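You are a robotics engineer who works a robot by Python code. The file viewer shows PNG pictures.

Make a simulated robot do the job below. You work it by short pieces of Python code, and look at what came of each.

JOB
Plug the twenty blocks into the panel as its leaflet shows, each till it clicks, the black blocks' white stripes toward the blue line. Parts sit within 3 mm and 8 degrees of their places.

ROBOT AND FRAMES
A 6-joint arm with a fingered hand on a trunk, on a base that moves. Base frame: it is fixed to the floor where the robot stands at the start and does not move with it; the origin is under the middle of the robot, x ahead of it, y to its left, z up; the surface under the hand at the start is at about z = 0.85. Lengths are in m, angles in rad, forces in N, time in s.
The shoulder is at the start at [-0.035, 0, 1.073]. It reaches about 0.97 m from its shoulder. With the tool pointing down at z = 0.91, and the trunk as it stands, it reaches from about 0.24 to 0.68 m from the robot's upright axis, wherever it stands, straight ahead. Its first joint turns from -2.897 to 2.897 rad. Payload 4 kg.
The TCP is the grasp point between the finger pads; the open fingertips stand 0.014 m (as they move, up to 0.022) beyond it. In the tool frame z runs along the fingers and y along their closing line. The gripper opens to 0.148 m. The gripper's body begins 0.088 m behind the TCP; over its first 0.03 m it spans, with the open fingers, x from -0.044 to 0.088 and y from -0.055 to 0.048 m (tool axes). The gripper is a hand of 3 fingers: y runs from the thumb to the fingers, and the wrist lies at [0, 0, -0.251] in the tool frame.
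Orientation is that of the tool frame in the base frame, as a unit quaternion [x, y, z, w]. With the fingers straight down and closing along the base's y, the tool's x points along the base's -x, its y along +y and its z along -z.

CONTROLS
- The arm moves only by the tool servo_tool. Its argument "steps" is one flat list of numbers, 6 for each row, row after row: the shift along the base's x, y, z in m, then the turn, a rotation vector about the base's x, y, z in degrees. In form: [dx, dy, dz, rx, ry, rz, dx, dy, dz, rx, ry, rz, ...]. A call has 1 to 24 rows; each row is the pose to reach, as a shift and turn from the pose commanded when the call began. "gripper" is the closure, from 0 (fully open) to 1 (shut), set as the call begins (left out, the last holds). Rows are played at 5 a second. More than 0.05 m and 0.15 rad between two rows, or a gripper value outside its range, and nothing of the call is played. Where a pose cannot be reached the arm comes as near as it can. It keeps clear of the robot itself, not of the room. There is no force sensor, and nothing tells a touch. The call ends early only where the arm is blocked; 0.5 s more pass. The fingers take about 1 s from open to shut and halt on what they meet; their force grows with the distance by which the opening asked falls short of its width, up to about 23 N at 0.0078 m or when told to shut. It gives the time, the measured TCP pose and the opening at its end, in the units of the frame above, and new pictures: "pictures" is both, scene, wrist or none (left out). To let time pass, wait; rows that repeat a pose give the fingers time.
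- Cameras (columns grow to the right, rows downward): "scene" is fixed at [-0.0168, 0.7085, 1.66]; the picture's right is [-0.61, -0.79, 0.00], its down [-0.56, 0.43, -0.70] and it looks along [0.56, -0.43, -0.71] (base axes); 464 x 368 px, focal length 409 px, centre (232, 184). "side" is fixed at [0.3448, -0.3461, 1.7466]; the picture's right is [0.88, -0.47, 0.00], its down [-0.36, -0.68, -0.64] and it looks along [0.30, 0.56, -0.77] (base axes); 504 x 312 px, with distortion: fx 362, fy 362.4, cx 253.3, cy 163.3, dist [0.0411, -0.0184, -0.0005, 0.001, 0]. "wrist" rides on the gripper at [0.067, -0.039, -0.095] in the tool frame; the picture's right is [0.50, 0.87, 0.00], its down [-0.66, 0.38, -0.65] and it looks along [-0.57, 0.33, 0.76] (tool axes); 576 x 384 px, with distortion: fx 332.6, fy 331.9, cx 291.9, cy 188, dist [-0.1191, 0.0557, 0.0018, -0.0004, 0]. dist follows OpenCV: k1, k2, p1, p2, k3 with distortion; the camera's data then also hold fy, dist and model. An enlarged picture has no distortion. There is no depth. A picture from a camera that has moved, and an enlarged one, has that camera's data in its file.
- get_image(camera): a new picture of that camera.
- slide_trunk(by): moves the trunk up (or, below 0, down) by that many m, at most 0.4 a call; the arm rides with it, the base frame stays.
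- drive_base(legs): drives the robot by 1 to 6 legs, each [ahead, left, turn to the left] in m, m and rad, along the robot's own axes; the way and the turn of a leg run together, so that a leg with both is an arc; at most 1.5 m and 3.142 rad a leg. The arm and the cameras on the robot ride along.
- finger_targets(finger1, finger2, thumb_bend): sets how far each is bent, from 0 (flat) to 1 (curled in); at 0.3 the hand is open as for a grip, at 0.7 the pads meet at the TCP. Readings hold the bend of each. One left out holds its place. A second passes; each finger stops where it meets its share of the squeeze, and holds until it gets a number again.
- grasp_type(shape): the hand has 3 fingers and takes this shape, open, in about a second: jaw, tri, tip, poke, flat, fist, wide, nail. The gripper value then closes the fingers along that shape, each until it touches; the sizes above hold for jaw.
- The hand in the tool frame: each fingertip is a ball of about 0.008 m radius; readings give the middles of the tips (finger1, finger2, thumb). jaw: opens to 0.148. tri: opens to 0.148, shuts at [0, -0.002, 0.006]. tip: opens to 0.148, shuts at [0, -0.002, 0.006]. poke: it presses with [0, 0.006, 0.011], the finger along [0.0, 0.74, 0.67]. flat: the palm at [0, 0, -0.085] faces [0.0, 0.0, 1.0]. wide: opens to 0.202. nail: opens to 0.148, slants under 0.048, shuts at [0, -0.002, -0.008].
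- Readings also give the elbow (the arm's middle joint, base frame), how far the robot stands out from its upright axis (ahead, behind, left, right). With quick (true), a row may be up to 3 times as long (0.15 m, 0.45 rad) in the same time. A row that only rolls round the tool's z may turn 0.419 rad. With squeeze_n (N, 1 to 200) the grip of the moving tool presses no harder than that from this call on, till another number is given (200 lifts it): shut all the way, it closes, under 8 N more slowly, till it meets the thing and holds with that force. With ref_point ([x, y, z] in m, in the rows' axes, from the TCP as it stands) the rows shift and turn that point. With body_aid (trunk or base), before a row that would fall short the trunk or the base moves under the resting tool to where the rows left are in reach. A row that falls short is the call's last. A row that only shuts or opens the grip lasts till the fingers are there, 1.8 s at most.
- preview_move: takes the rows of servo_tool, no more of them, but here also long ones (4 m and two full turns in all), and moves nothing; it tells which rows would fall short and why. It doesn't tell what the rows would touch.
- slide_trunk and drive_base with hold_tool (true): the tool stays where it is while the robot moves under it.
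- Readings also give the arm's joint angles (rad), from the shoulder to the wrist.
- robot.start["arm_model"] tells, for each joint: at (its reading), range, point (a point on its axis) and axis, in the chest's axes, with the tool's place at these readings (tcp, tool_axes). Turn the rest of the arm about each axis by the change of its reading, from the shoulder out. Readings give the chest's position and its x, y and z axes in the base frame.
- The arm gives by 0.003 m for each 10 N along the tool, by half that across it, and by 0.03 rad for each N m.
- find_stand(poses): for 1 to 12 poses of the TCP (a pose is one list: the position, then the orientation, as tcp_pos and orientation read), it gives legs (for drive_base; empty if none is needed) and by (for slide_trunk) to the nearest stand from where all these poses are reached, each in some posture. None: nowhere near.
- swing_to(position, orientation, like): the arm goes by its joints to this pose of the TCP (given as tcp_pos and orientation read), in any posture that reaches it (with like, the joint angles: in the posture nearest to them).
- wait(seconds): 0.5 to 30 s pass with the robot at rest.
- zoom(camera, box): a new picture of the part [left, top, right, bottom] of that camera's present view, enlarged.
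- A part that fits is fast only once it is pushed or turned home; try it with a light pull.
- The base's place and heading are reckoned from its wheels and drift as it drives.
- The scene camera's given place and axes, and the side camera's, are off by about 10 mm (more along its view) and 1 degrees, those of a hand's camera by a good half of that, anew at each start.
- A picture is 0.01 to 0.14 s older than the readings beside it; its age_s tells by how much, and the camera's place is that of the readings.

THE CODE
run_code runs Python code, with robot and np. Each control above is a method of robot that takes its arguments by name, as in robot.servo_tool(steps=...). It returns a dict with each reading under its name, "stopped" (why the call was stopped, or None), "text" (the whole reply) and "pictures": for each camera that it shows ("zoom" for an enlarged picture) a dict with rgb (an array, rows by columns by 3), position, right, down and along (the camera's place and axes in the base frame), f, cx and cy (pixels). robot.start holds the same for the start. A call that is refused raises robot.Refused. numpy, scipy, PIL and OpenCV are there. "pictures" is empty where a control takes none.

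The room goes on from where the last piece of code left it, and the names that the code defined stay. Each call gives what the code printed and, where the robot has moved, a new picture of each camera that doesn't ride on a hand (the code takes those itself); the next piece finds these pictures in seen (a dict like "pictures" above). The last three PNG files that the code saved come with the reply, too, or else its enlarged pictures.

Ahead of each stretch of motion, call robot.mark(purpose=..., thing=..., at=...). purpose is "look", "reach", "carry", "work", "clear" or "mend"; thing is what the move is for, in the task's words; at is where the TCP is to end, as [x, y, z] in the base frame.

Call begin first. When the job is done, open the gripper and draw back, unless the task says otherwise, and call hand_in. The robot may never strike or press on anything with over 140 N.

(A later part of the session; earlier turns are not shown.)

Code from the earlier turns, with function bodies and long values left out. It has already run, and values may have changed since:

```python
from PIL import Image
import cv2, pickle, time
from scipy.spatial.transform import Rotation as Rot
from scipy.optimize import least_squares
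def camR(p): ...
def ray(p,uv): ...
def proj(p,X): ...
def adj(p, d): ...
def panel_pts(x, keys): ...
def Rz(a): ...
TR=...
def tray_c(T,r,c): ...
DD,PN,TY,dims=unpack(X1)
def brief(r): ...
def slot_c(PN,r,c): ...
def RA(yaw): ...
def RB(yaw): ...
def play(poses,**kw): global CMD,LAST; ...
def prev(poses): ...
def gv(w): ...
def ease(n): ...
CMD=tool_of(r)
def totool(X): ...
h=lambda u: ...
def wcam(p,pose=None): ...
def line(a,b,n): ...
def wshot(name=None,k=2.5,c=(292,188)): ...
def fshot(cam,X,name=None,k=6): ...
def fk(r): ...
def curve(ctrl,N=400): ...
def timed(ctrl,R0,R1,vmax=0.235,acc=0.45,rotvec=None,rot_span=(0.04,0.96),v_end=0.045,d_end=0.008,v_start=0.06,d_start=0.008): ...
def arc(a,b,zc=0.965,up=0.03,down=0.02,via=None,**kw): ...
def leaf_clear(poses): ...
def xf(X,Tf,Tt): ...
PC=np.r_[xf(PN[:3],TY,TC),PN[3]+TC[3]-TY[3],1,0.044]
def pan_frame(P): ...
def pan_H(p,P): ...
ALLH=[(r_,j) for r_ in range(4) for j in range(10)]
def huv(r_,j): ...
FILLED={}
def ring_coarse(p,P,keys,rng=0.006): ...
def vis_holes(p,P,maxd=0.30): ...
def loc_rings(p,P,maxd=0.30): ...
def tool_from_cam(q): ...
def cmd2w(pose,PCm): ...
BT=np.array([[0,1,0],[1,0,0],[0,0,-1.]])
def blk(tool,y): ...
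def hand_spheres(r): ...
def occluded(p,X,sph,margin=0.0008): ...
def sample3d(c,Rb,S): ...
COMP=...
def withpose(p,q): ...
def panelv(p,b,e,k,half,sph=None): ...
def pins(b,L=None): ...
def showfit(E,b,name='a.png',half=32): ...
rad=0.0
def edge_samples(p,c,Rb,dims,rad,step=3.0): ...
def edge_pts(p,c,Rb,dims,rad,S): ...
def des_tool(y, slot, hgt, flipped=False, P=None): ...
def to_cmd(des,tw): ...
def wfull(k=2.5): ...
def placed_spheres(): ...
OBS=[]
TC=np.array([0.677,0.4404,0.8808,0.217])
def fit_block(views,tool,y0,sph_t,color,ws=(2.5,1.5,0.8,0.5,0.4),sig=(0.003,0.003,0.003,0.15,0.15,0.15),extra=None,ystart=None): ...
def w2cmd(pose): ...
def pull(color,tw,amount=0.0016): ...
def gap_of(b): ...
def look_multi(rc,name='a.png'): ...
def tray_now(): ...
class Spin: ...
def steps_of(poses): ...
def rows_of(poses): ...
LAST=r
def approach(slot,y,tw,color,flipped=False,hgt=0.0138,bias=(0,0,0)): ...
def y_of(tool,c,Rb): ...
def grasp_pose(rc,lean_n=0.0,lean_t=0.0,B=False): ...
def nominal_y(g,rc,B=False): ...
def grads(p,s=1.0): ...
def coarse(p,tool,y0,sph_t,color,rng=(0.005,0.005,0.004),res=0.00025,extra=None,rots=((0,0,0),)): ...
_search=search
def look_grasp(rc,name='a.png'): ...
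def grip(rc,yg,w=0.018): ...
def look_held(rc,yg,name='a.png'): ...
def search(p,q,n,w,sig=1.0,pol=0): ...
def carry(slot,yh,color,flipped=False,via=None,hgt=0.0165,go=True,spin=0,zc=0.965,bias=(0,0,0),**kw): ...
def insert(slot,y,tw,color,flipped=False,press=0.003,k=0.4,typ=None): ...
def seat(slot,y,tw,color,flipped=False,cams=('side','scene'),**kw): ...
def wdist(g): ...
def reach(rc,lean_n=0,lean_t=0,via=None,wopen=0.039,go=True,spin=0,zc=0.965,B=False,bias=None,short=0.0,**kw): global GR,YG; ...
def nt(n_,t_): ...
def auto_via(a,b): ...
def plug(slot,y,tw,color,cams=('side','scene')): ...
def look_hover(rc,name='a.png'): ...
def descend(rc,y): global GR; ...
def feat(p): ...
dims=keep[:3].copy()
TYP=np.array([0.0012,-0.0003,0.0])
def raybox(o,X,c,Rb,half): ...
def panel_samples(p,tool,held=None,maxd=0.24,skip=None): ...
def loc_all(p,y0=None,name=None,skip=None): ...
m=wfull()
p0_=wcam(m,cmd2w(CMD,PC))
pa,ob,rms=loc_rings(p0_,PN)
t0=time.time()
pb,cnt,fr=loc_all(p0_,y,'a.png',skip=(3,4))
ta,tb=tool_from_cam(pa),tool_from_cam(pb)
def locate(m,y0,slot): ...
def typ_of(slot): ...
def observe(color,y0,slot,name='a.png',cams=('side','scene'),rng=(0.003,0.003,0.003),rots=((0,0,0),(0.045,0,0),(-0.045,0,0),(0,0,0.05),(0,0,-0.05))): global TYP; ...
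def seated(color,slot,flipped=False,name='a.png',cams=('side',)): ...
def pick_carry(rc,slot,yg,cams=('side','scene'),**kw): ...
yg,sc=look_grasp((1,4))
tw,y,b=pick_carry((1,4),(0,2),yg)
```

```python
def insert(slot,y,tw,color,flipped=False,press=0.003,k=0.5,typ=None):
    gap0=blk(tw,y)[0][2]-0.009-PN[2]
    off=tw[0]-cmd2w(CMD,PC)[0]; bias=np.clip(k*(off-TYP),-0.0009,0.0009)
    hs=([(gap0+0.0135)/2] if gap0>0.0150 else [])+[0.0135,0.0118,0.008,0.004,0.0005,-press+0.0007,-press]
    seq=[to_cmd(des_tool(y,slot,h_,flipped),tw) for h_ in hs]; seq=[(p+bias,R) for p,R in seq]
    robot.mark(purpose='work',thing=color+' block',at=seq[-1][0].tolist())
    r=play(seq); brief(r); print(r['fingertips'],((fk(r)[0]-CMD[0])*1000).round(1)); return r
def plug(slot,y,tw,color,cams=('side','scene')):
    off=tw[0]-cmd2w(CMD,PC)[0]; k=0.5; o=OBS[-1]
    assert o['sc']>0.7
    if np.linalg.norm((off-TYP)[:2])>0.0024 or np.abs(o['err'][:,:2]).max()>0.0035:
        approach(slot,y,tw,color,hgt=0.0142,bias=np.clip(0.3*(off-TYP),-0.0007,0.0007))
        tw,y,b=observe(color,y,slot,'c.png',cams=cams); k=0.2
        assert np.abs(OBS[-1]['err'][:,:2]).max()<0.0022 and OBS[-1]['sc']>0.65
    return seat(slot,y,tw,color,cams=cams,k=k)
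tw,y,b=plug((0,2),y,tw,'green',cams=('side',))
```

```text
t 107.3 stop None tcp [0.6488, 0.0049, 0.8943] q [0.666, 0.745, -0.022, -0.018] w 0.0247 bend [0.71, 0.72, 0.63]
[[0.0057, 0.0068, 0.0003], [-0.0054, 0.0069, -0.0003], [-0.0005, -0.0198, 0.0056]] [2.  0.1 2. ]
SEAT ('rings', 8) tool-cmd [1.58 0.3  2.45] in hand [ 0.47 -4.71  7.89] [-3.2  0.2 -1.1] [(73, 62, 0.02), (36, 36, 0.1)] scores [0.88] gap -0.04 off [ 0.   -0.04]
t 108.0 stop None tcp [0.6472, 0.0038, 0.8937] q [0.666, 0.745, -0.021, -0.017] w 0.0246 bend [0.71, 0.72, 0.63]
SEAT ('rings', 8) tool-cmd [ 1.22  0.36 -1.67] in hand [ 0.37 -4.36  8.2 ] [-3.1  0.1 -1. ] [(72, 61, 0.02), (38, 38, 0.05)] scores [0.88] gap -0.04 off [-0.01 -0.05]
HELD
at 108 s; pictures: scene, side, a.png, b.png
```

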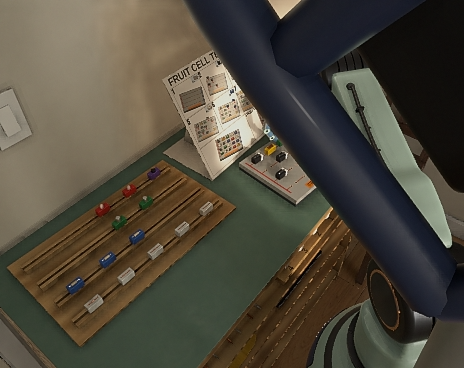

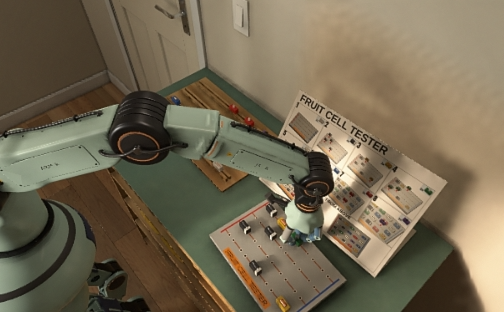

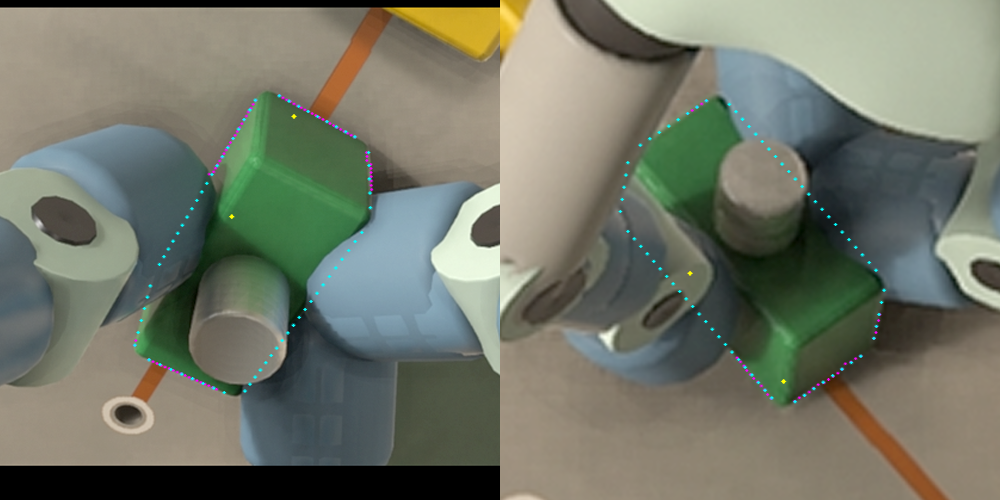

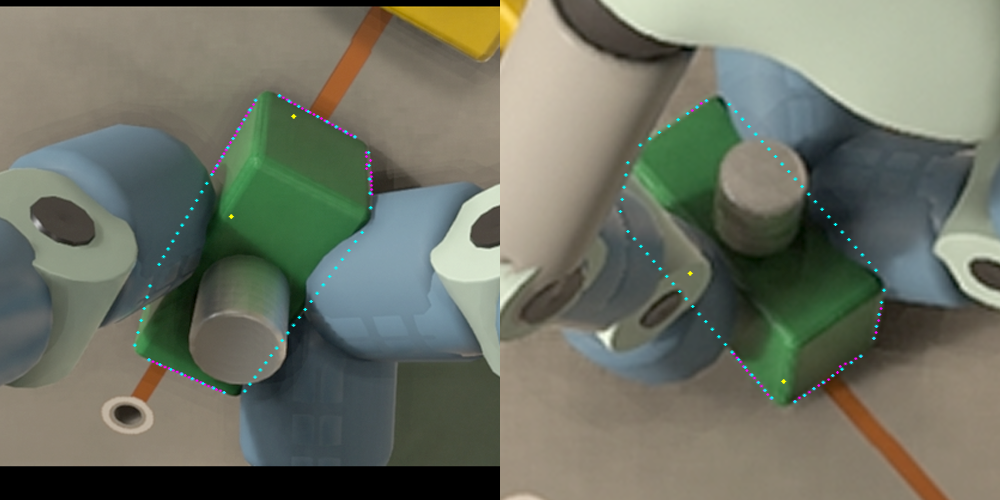

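```python
GZ=0.0109
def fetch(rc,slot,tight=False,lean_n=0,lean_t=0,cams=('side','scene'),**kw):
    via=auto_via(CMD[0],tray_c(TC,*rc))
    if tight:
        reach(rc,lean_n,lean_t,wopen=0.033,short=0.024,via=via,**kw); yv,sc=look_hover(rc); assert sc>0.7,'hover fit'
        yg,sc=descend(rc,yv)
    else:
        reach(rc,lean_n,lean_t,wopen=0.038,via=via,**kw); yg,sc=look_grasp(rc,'b.png')
    globals()['yg']=yg
    assert sc>0.7,'grasp fit'
    return pick_carry(rc,slot,yg,cams=cams,**kw)
tw,y,b=fetch((1,3),(2,1))
```

```text
rows 17 leaflet 0.056 [0.046 0.015] wrist 0.674
every row is in reach
t 112.4 stop None tcp [0.6834, 0.4414, 0.8927] q [0.627, 0.779, -0.001, 0.0] w 0.0391 bend [0.6, 0.6, 0.6]
 block in tool [-0.62 -6.21 12.3 ] [-0.4 -0.3  0.1] want [-0.  -5.6 10.9] [(148, 146, 0.04)] score 0.8 0.95 fk-cmd [-0.3 -0.3  1.1]
t 113.0 stop None tcp [0.6813, 0.4414, 0.8914] q [0.627, 0.779, -0.001, 0.0] w 0.0391 bend [0.6, 0.6, 0.6]
 block in tool [-0.5  -4.22 10.74] [-0.5 -0.4  0.1] want [-0.  -5.6 10.9] [(147, 142, 0.04)] score 0.78 0.93 fk-cmd [-0.6  0.2  1.2]
t 114.1 stop None tcp [0.681, 0.4413, 0.8913] q [0.627, 0.779, -0.001, 0.0] w 0.022 bend [0.7, 0.7, 0.64]
[[0.0086, 0.0072, 0.0015], [-0.0084, 0.008, 0.0014], [-0.0001, -0.0184, 0.0048]]
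 held [-0.21 -3.4  10.21] [-0.4 -0.9  0.4] [(62, 60, 0.01)] score 0.77 0.96
rows 15 leaflet 0.082 [0.046 0.013]
every row is in reach
t 117.5 stop None tcp [0.5528, 0.046, 0.9116] q [0.654, 0.756, -0.02, -0.022] w 0.0207 bend [0.7, 0.7, 0.64]
[[0.0086, 0.0072, 0.0015], [-0.0068, 0.007, 0.001], [-0.0007, -0.0187, 0.0064]] [-0.9  0.6 -1.4]
('rings', 13) tool-cmd mm [ 0.05 -0.64 -1.36] deg [ 0.03 -0.09  0.09] scores [1.12, 1.12] spread 0.03
 in hand [-0.07 -4.03 10.18] [-6.3 -0.2 -1. ] [(66, 65, 0.03), (48, 44, 0.09), (40, 37, 0.11)] pins-holes [[0.53, -0.28, 3.24], [0.95, -0.22, 3.16]] gap 15.17 tilt [-2.8 -0.7]
at 118 s; pictures: scene, side, b.png, c.png, a.png
```

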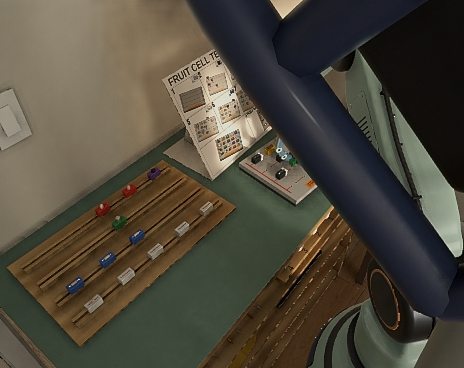

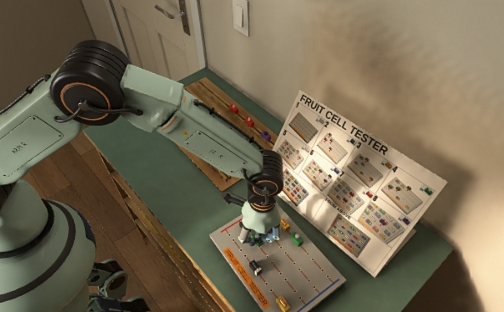

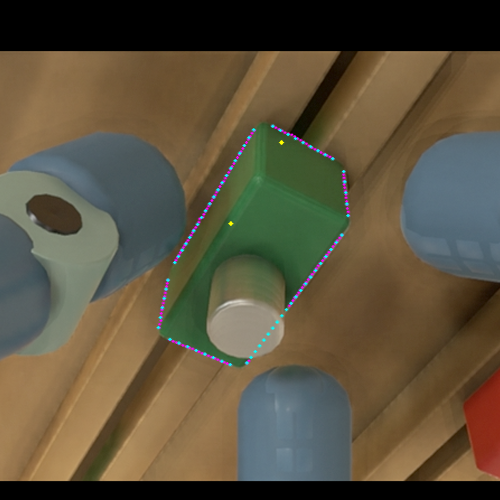

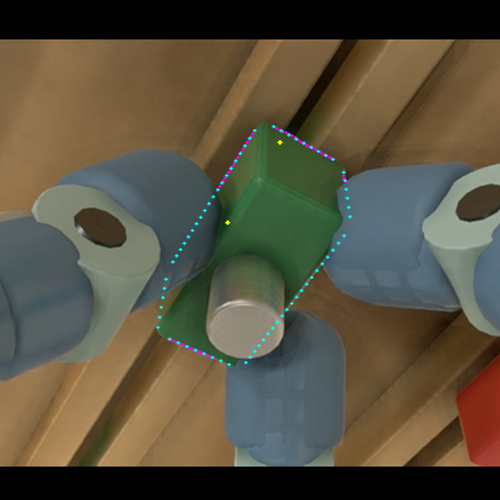

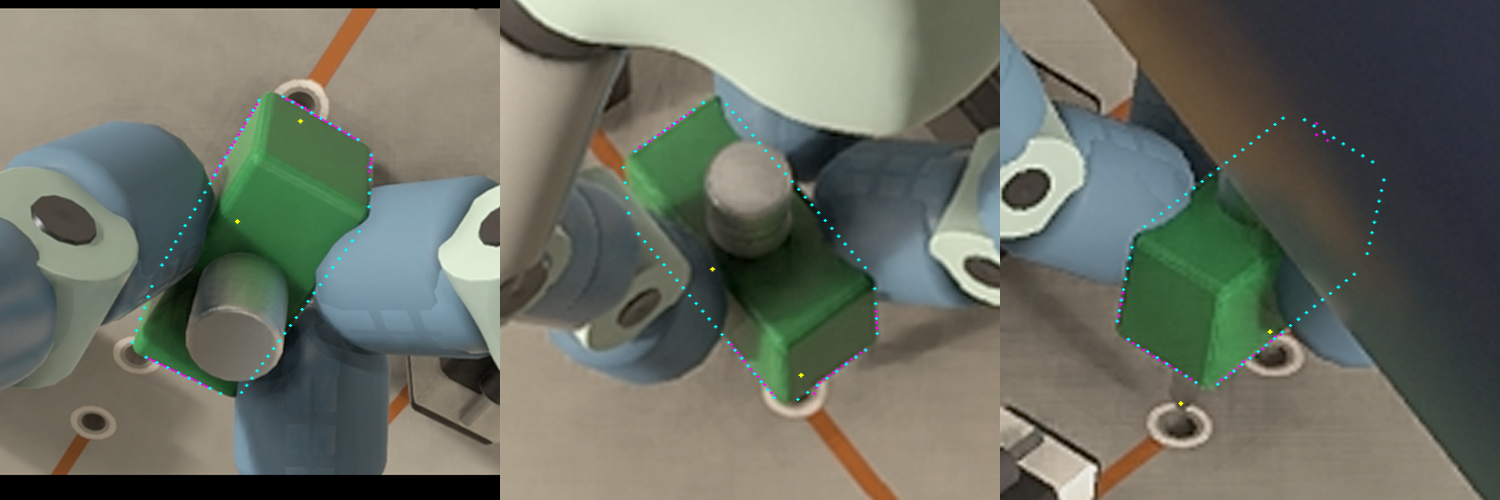

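```python
tw,y,b=plug((2,1),y,tw,'green',cams=('side',))
```

```text
t 119.4 stop None tcp [0.5549, 0.0458, 0.8961] q [0.662, 0.747, -0.04, -0.038] w 0.0208 bend [0.7, 0.7, 0.64]
[[0.0086, 0.0072, 0.0015], [-0.0068, 0.007, 0.001], [-0.0007, -0.0187, 0.0064]] [-2.2  0.5  1.9]
SEAT ('rings', 13) tool-cmd [ 0.07 -0.63  1.67] in hand [ 0.16 -3.94  9.56] [-6.3 -0.4 -1.2] [(66, 61, 0.02), (46, 46, 0.1)] scores [0.94] gap -0.04 off [ 0.01 -0.04]
t 120.2 stop None tcp [0.5533, 0.0469, 0.8983] q [0.662, 0.747, -0.04, -0.038] w 0.0202 bend [0.7, 0.7, 0.64]
SEAT ('rings', 13) tool-cmd [-0.02 -0.47 -1.25] in hand [-0.02 -3.79 10.28] [-6.3 -0.4 -1.1] [(66, 61, 0.02), (48, 48, 0.11)] scores [0.94] gap -0.02 off [-0.   -0.04]
HELD
at 120 s; pictures: scene, side, a.png, b.png
```

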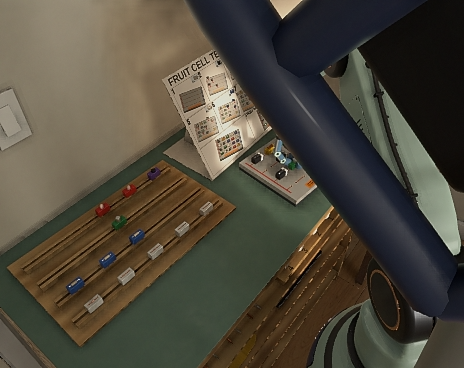

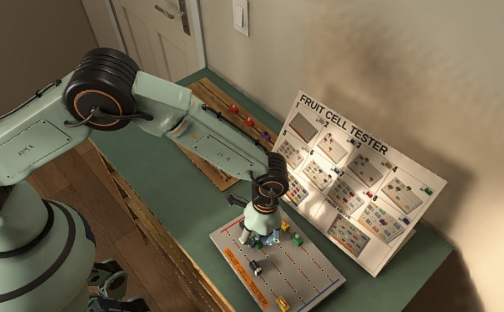

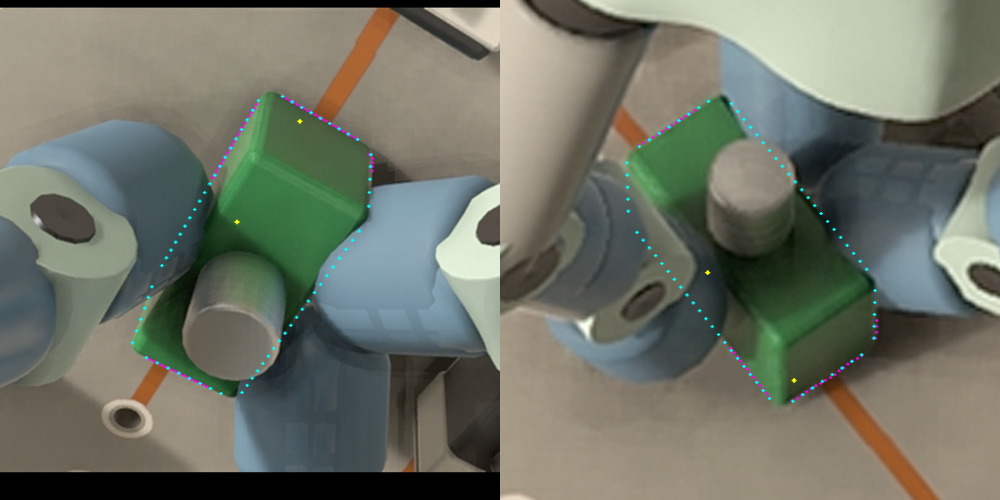

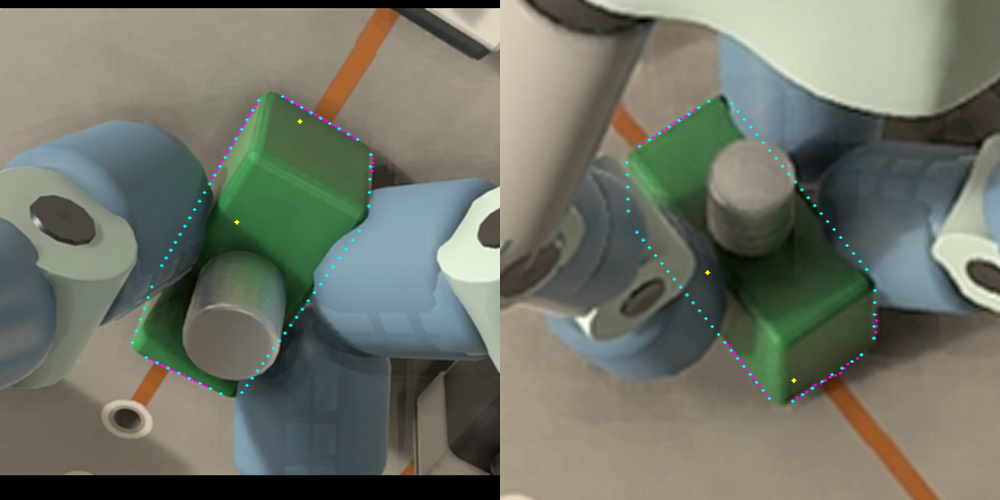

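```python
GZ=0.0104
def seat(slot,y,tw,color,flipped=False,cams=('side','scene'),**kw):
    insert(slot,y,tw,color,flipped,press=0.0033,**kw)
    tw,y,b,sc=seated(color,slot,flipped,'a.png',cams)
    if sc>0.6 and abs(gap_of(b))<0.0004:
        pull(color,tw,0.0020); tw,y,b,sc=seated(color,slot,flipped,'b.png',cams)
        ok=sc>0.6 and abs(gap_of(b))<0.0004; print('HELD' if ok else 'CHECK')
        if ok: FILLED[slot]=color
    else: print('CHECK')
    return tw,y,b
tw,y,b=fetch((1,2),(3,0))
```

```text
rows 18 leaflet 0.064 [0.045 0.017] wrist 0.6414
every row is in reach
t 125.0 stop None tcp [0.6663, 0.5243, 0.891] q [0.629, 0.777, -0.001, 0.001] w 0.038 bend [0.6, 0.6, 0.6]
 block in tool [ 0.84 -6.21 11.71] [-0.5 -0.3 -0.3] want [ 0.  -5.6 10.4] [(148, 148, 0.04)] score 0.79 0.96 fk-cmd [-0.1 -0.7  0.9]
t 125.5 stop None tcp [0.6643, 0.5234, 0.8903] q [0.629, 0.777, -0.001, 0.001] w 0.038 bend [0.6, 0.6, 0.6]
 block in tool [-0.01 -4.96 10.6 ] [-0.5 -0.4 -0.3] want [ 0.  -5.6 10.4] [(148, 148, 0.05)] score 0.79 0.95 fk-cmd [-1.3  1.   0.5]
t 126.8 stop None tcp [0.664, 0.5231, 0.8906] q [0.629, 0.777, -0.002, 0.0] w 0.0208 bend [0.71, 0.7, 0.64]
[[0.0072, 0.0079, 0.0022], [-0.0083, 0.008, 0.0017], [0.0001, -0.0178, 0.0065]]
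 held [-0.44 -3.75  8.99] [-1.6 -1.1  0.9] [(60, 60, 0.01)] score 0.78 0.99
rows 16 leaflet 0.092 [0.044 0.011]
every row is in reach
t 130.4 stop None tcp [0.5039, 0.0938, 0.9103] q [0.654, 0.756, -0.019, -0.024] w 0.0219 bend [0.7, 0.69, 0.64]
[[0.0082, 0.0073, 0.002], [-0.0104, 0.008, 0.0027], [0.0004, -0.019, 0.0061]] [-1.6  0.8 -2.2]
('all', (4, 5), 0.87, 6, [-0.13, -0.08, -0.04]) tool-cmd mm [ 0.84 -1.3  -1.83] deg [ 0.06  0.15 -0.04] scores [1.16, 1.16] spread 0.02
 in hand [-0.28 -5.    9.43] [-3.6 -0.9 -0.1] [(66, 66, 0.02), (52, 48, 0.0), (41, 40, 0.11)] pins-holes [[0.08, -1.35, 2.25], [0.24, -1.33, 2.33]] gap 14.29 tilt [-0.   0.3]
at 130 s; pictures: scene, side, b.png, c.png, a.png
```

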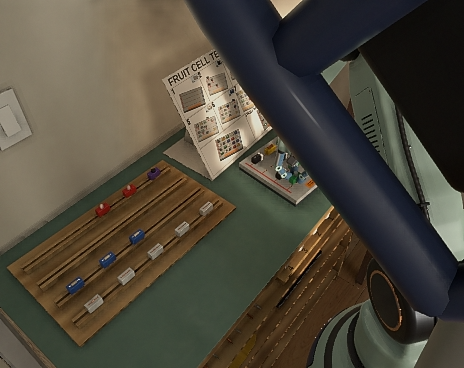

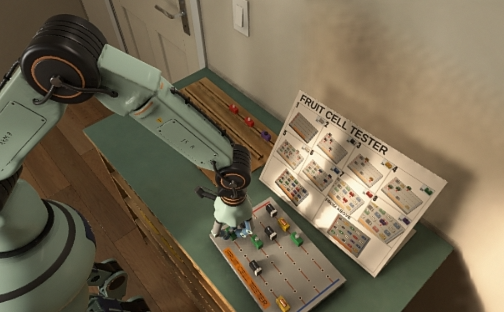

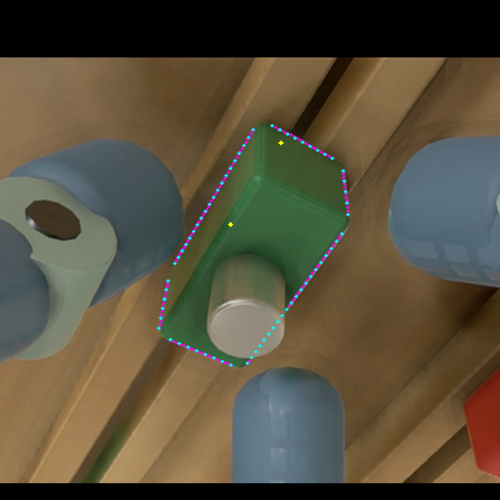

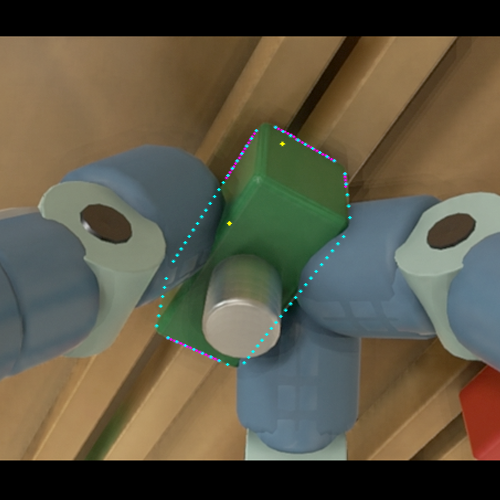

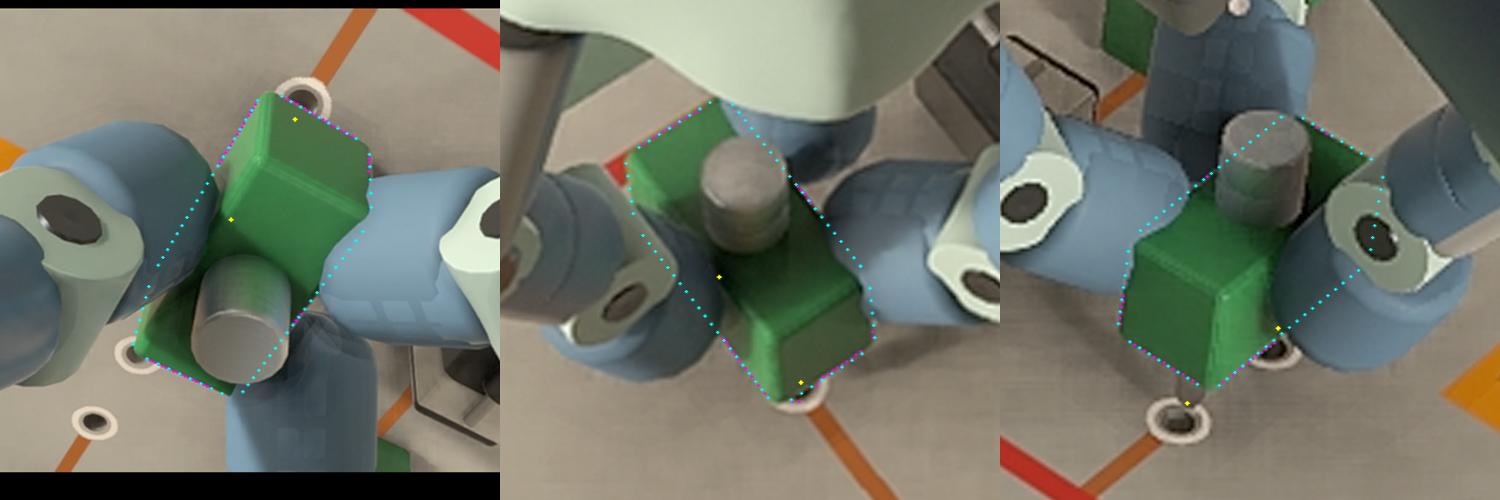

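```python
tw,y,b=plug((3,0),y,tw,'green')
```

```text
t 132.1 stop None tcp [0.5044, 0.0951, 0.896] q [0.658, 0.752, -0.02, -0.022] w 0.0217 bend [0.7, 0.69, 0.64]
[[0.0082, 0.0073, 0.002], [-0.0104, 0.008, 0.0027], [0.0004, -0.019, 0.0061]] [-1.9  1.2  1.8]
SEAT ('rings', 8) tool-cmd [ 0.54 -0.68  1.85] in hand [-0.17 -5.3   8.93] [-3.6 -0.6 -0.3] [(66, 62, 0.02), (53, 52, 0.01), (41, 41, 0.0)] scores [0.95] gap -0.01 off [-0.03 -0.01]
t 132.9 stop None tcp [0.5034, 0.0957, 0.8954] q [0.658, 0.752, -0.019, -0.023] w 0.0215 bend [0.7, 0.69, 0.64]
SEAT ('rings', 8) tool-cmd [ 0.58 -0.88 -1.7 ] in hand [ 0.   -5.26  9.45] [-3.7 -0.7 -0.3] [(73, 65, 0.02), (53, 52, 0.05), (46, 46, 0.0)] scores [0.93] gap -0.02 off [-0.03 -0.02]
HELD
at 133 s; pictures: scene, side, a.png, b.png
```

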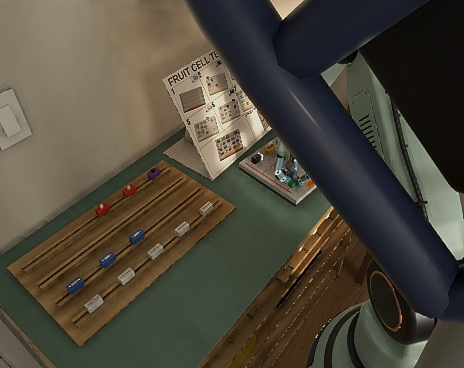

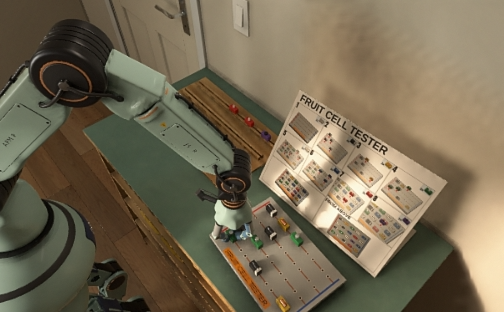

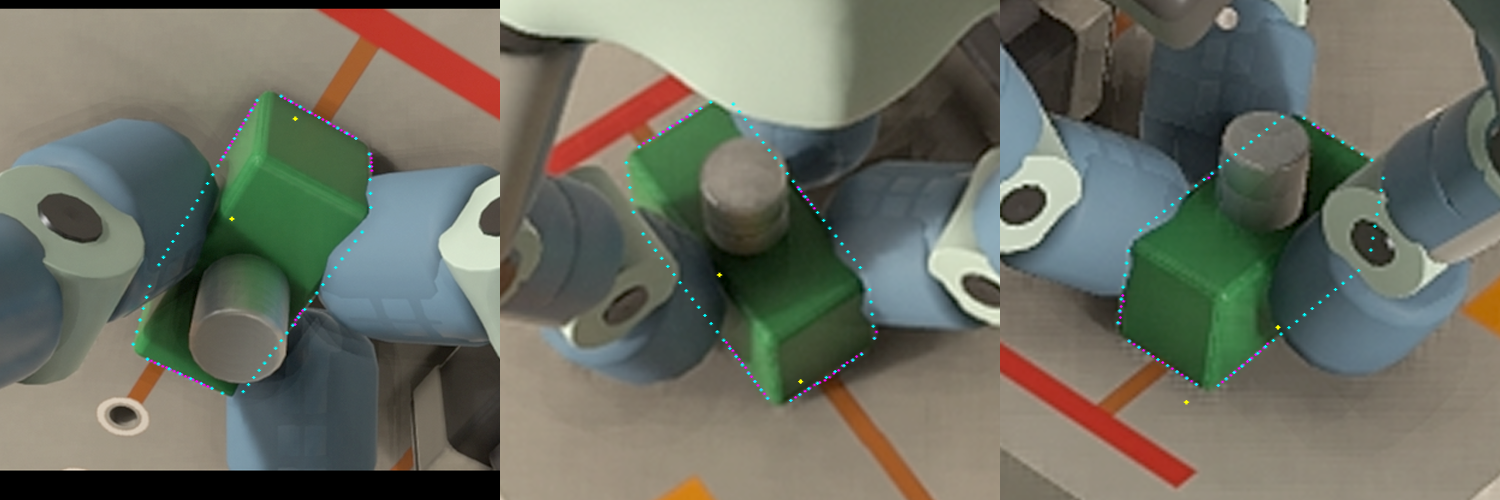

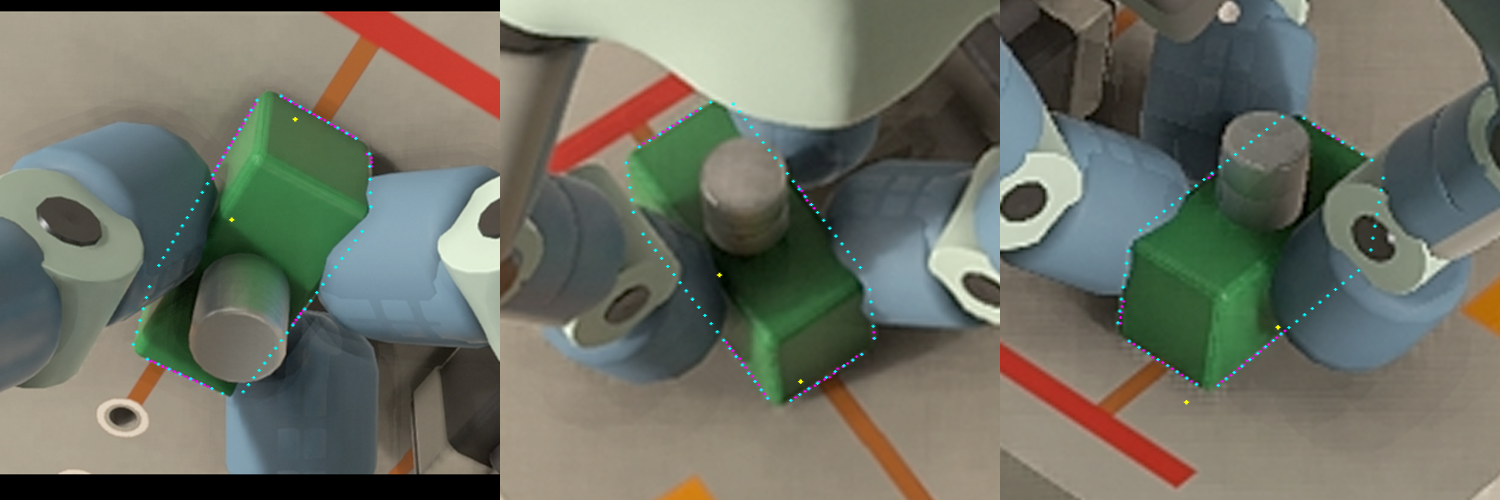

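```python
def rel_clear(tool,w,slot,shift=0.001):
    r_=0.008+w/2; fake={'fingertips':[[r_*0.866,r_/2,0.006],[-r_*0.866,r_/2,0.006],[0,-r_,0.006]]}
    return hand_clear((tool[0]+tool[1][:,1]*shift,tool[1]),fake,slot)
def hand_clear(tool,rd,slot):
    sp=hand_spheres(rd); C=tool[0]+sp[:,:3]@tool[1].T; Rb=Rz(PN[3]); out=(9,None)
    for k,col in FILLED.items():
        if k==slot: continue
        c=slot_c(PN,*k)+[0,0,0.009]; q=(C-c)@Rb
        d=np.linalg.norm(np.maximum(np.abs(q)-dims/2,0),axis=1)-sp[:,3]
        for a in COMP[col]: d=np.minimum(d,np.linalg.norm(q-a[:3],axis=1)-a[3]-sp[:,3])
        if d.min()<out[0]: out=(d.min(),k)
    return round(out[0]*1000,1),out[1]
print(rel_clear(tw,0.038,(3,0)),rel_clear(tw,0.033,(3,0)),hand_clear(tw,LAST,(3,0)))
tw,y,b=fetch((3,4),(3,1),tight=rel_clear(tw,0.038,(3,0))[0]<1.5)
```

```text
(np.float64(-2.8), (2, 1)) (np.float64(-2.2), (2, 1)) (np.float64(5.4), (2, 1))
rows 12 leaflet 0.085 [0.045 0.023] wrist 0.5137
every row is in reach
t 136.3 stop None tcp [0.5747, 0.3329, 0.9149] q [0.628, 0.778, 0.001, 0.001] w 0.0321 bend [0.61, 0.61, 0.61]
 hover: seen-expected [-0.04 -1.54 -0.54] [(143, 143, 0.01)] score 0.76 0.99 fk-cmd [-1.2  2.5 -0.2]
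t 137.5 stop None tcp [0.5723, 0.3313, 0.8903] q [0.628, 0.778, 0.001, 0.001] w 0.0383 bend [0.59, 0.59, 0.6]
 block in tool [ 0.42 -4.66  9.35] [ 0.1 -0.   0.2] want [-0.  -5.6 10.4] [(169, 168, 0.0)] score 0.79 0.99 fk-cmd [-1.3  1.5 -1.2]
t 138.8 stop None tcp [0.5719, 0.3313, 0.8904] q [0.628, 0.778, 0.001, 0.001] w 0.0235 bend [0.71, 0.71, 0.63]
[[0.0057, 0.0079, 0.0011], [-0.0055, 0.008, 0.0005], [-0.0005, -0.0179, 0.0046]]
 held [ 0.73 -4.61  7.47] [-1.6  0.2  0. ] [(69, 69, 0.03)] score 0.8 0.97
rows 12 leaflet 0.081 [0.046 0.019]
every row is in reach
t 141.7 stop None tcp [0.5106, 0.0393, 0.9094] q [0.658, 0.752, -0.022, -0.019] w 0.0223 bend [0.71, 0.71, 0.63]
[[0.0057, 0.0079, 0.0011], [-0.0062, 0.0084, 0.0004], [0.0001, -0.0192, 0.0052]] [-1.   0.2 -0.6]
('rings', 13) tool-cmd mm [ 0.46 -1.23 -0.84] deg [-0.03  0.04 -0.09] scores [1.04, 1.05] spread 0.05
 in hand [ 0.34 -4.12  8.8 ] [-3.6 -1.4  0.1] [(71, 66, 0.02), (49, 47, 0.09), (49, 23, 0.13)] pins-holes [[0.71, -2.12, 2.06], [0.66, -2.12, 2.56]] gap 14.31 tilt [-0.2  1.5]
at 142 s; pictures: scene, side, b.png, c.png, a.png
```

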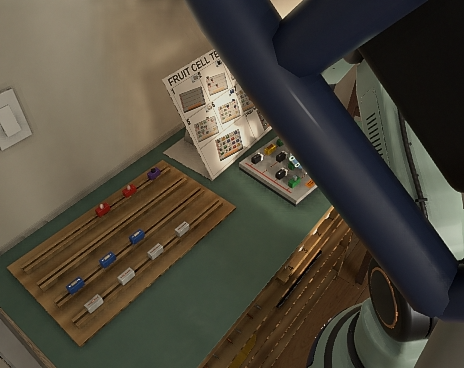

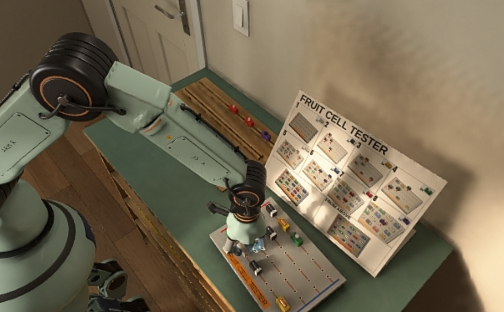

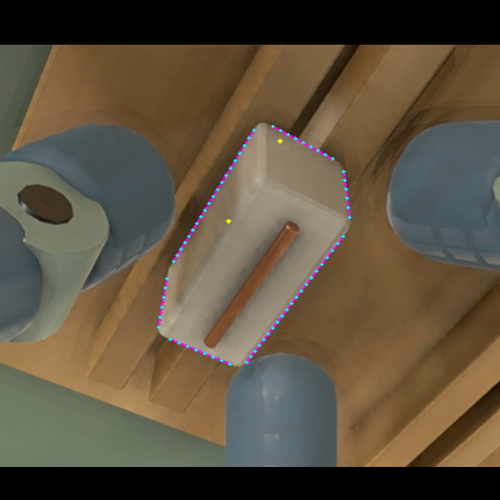

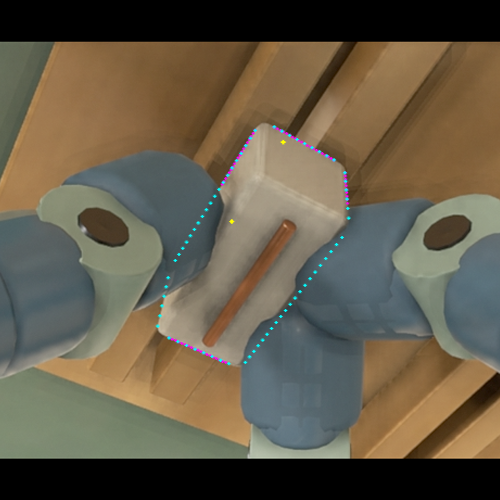

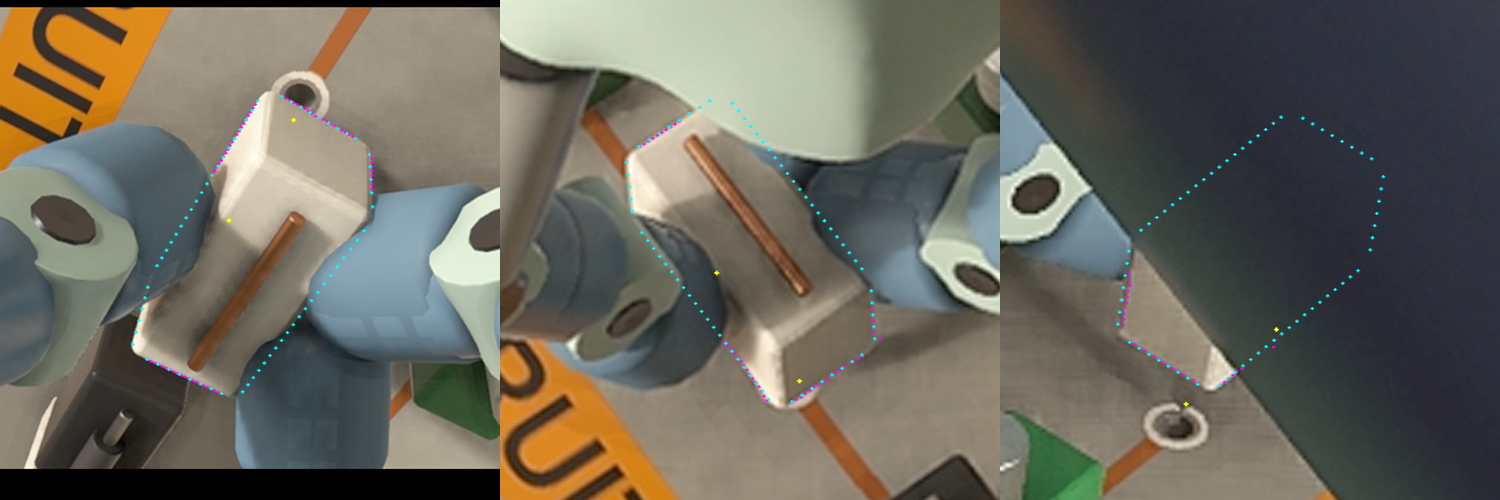

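```python
tw,y,b=plug((3,1),y,tw,'white',cams=('side',))
print(rel_clear(tw,0.038,(3,1)),rel_clear(tw,0.032,(3,1),0.0005),hand_clear(tw,LAST,(3,1)))
```

```text
t 143.3 stop None tcp [0.5105, 0.0413, 0.8945] q [0.655, 0.755, -0.017, -0.028] w 0.0223 bend [0.71, 0.71, 0.63]
[[0.0057, 0.0079, 0.0011], [-0.0062, 0.0084, 0.0004], [0.0001, -0.0192, 0.0052]] [-1.7  1.7  1.9]
SEAT ('rings', 11) tool-cmd [ 0.83 -0.75  2.45] in hand [ 0.62 -4.57  8.31] [-3.4 -1.5  0.2] [(72, 64, 0.02), (41, 37, 0.1)] scores [0.87] gap 0.08 off [-0.01  0.02]
t 143.9 stop None tcp [0.51, 0.0407, 0.8952] q [0.654, 0.756, -0.016, -0.029] w 0.0222 bend [0.71, 0.71, 0.63]
SEAT ('rings', 11) tool-cmd [ 0.66 -0.57 -1.84] in hand [ 0.41 -4.42  8.66] [-3.4 -1.4  0.1] [(72, 62, 0.02), (44, 41, 0.11)] scores [0.87] gap 0.09 off [-0.02  0.02]
HELD
(np.float64(-1.7), (2, 0)) (np.float64(-0.4), (2, 0)) (np.float64(4.7), (2, 1))
at 144 s; pictures: scene, side, a.png, b.png
```

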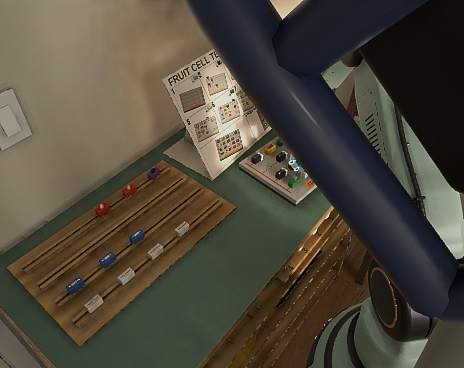

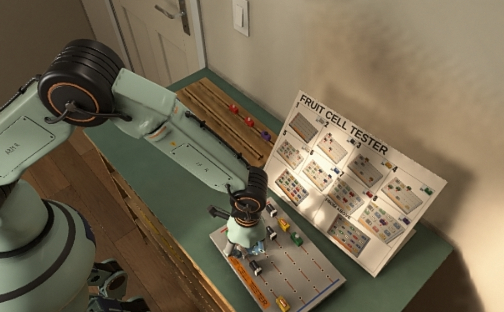

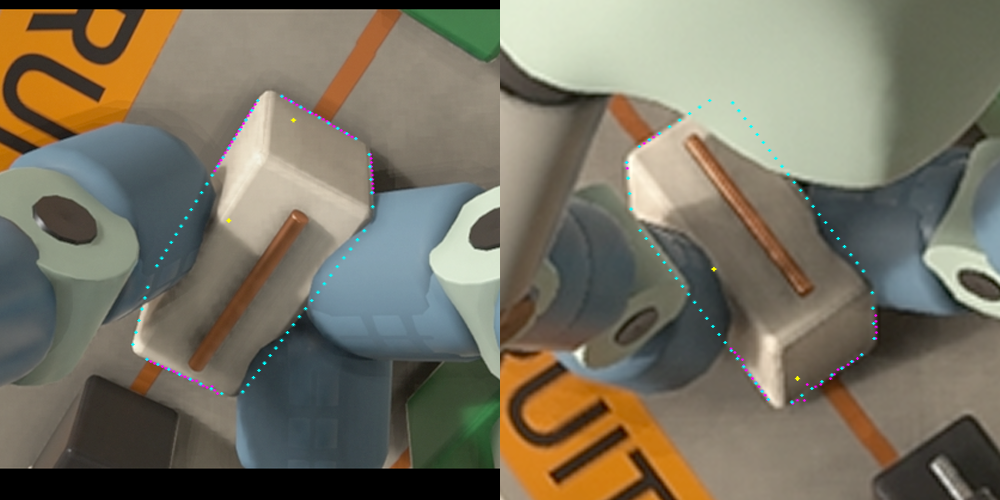

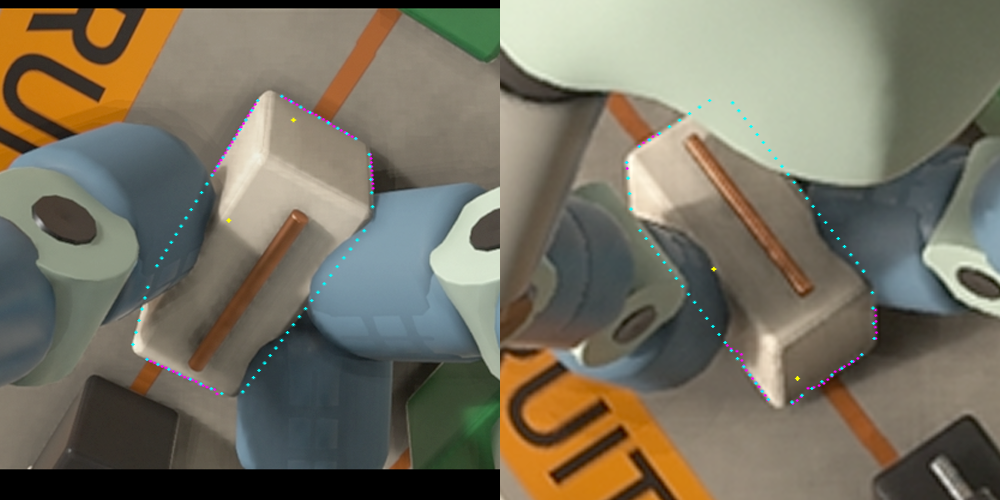

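```python
def reach(rc,lean_n=0,lean_t=0,via=None,wopen=0.039,go=True,spin=0,zc=0.965,B=False,bias=None,short=0.0,shift=0.0005,**kw):
    global GR,YG
    GR=grasp_pose(rc,lean_n,lean_t,B); YG=nominal_y(GR,rc,B)
    GR=(GR[0]+(GR[1][:,1]*(0.0007 if rc[0]==0 else -0.0005 if rc[0]<3 else -0.0015) if bias is None else np.array(bias)),GR[1])
    st=(CMD[0]+CMD[1][:,1]*shift*[1,1,0],CMD[1])
    poses=[CMD]+arc(st,(GR[0]+[0,0,short],GR[1]),zc=zc,up=0.045,down=0.045-short,via=via,**kw)
    lc=leaf_clear(poses); print('rows',len(poses),'leaflet',round(lc,3),np.round(steps_of(poses),3),'wrist',round(max(wdist(p) for p in poses),4))
    if len(poses)<=24: pv=prev(poses); print(pv)
    if not go: return poses
    assert lc>0.015 and pv.startswith('every')
    robot.mark(purpose='reach',thing=TR[rc[0]][rc[1]]+' block',at=poses[-1][0].tolist())
    r=play(poses,gripper=gv(wopen)); brief(r); return r
def fetch(rc,slot,tight=False,lean_n=0,lean_t=0,cams=('side','scene'),shift=0.0005,**kw):
    via=auto_via(CMD[0],tray_c(TC,*rc))
    if tight:
        reach(rc,lean_n,lean_t,wopen=0.032,short=0.024,via=via,shift=shift,**kw); yv,sc=look_hover(rc); assert sc>0.7,'hover fit'
        yg,sc=descend(rc,yv)
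    else:
        reach(rc,lean_n,lean_t,wopen=0.038,via=via,shift=shift,**kw); yg,sc=look_grasp(rc,'b.png')
    globals()['yg']=yg
    assert sc>0.7,'grasp fit'
    return pick_carry(rc,slot,yg,cams=cams,**kw)
for s_ in [(1,0),(2,2)]:
    t_=des_tool(np.r_[0,-0.0045,0.0088,np.radians([-3.5,0,0])],s_,0.0); print(s_,hand_clear(t_,LAST,s_),rel_clear(t_,0.032,s_,0.0005))
tw,y,b=fetch((3,3),(1,0),tight=True)
```

```text
(1, 0) (np.float64(4.6), (0, 0)) (np.float64(-1.1), (0, 1))
(2, 2) (np.float64(5.9), (3, 2)) (np.float64(-1.1), (1, 1))
rows 15 leaflet 0.128 [0.044 0.015] wrist 0.5402
every row is in reach
t 148.0 stop None tcp [0.554, 0.4177, 0.9164] q [0.63, 0.777, 0.0, -0.001] w 0.0319 bend [0.62, 0.62, 0.61]
 hover: seen-expected [-1.7   0.02  0.85] [(153, 153, 0.0)] score 0.8 1.0 fk-cmd [-2.1  3.1  2.2]
t 149.2 stop None tcp [0.5549, 0.4123, 0.8893] q [0.63, 0.777, 0.0, -0.001] w 0.0393 bend [0.59, 0.59, 0.59]
 block in tool [ 2.58 -4.16  9.18] [-0.  -0.  -0.1] want [-0.  -5.6 10.4] [(170, 170, 0.01)] score 0.79 0.99 fk-cmd [-1.8 -0.1 -0.2]
t 149.6 stop None tcp [0.5532, 0.4146, 0.892] q [0.63, 0.777, 0.0, 0.0] w 0.0393 bend [0.59, 0.59, 0.59]
 block in tool [ 0.51 -3.96  9.95] [ 0.  -0.  -0.1] want [-0.  -5.6 10.4] [(169, 169, 0.01)] score 0.79 0.99 fk-cmd [-2.3  0.2  0.3]
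t 150.9 stop None tcp [0.5533, 0.4144, 0.8919] q [0.63, 0.777, 0.0, 0.0] w 0.0233 bend [0.71, 0.71, 0.63]
[[0.0065, 0.0079, 0.001], [-0.0064, 0.0076, 0.0012], [-0.0003, -0.0172, 0.0051]]
 held [ 0.37 -3.99  8.1 ] [-2.1  0.7  0.4] [(65, 65, 0.03)] score 0.82 0.97
rows 13 leaflet 0.089 [0.043 0.017]
every row is in reach
t 153.9 stop None tcp [0.5908, 0.103, 0.9095] q [0.655, 0.755, -0.022, -0.018] w 0.0223 bend [0.71, 0.71, 0.63]
[[0.0065, 0.0079, 0.001], [-0.0064, 0.0076, 0.0012], [0.0004, -0.0199, 0.0048]] [-0.5 -1.4 -1.7]
('all', (3, 7), 0.96, 5, [0.03, -0.13, -0.2]) tool-cmd mm [ 1.46 -2.93 -1.45] deg [ 0.26 -0.07  0.11] scores [1.08, 1.09] spread 0.01
 in hand [ 0.16 -3.88  9.02] [-4.  -0.3  0. ] [(73, 69, 0.03), (49, 49, 0.11), (40, 40, 0.11)] pins-holes [[2.24, -3.16, 2.05], [2.34, -3.14, 2.16]] gap 14.11 tilt [-0.6  0.2]
at 154 s; pictures: scene, side, b.png, c.png, a.png
```

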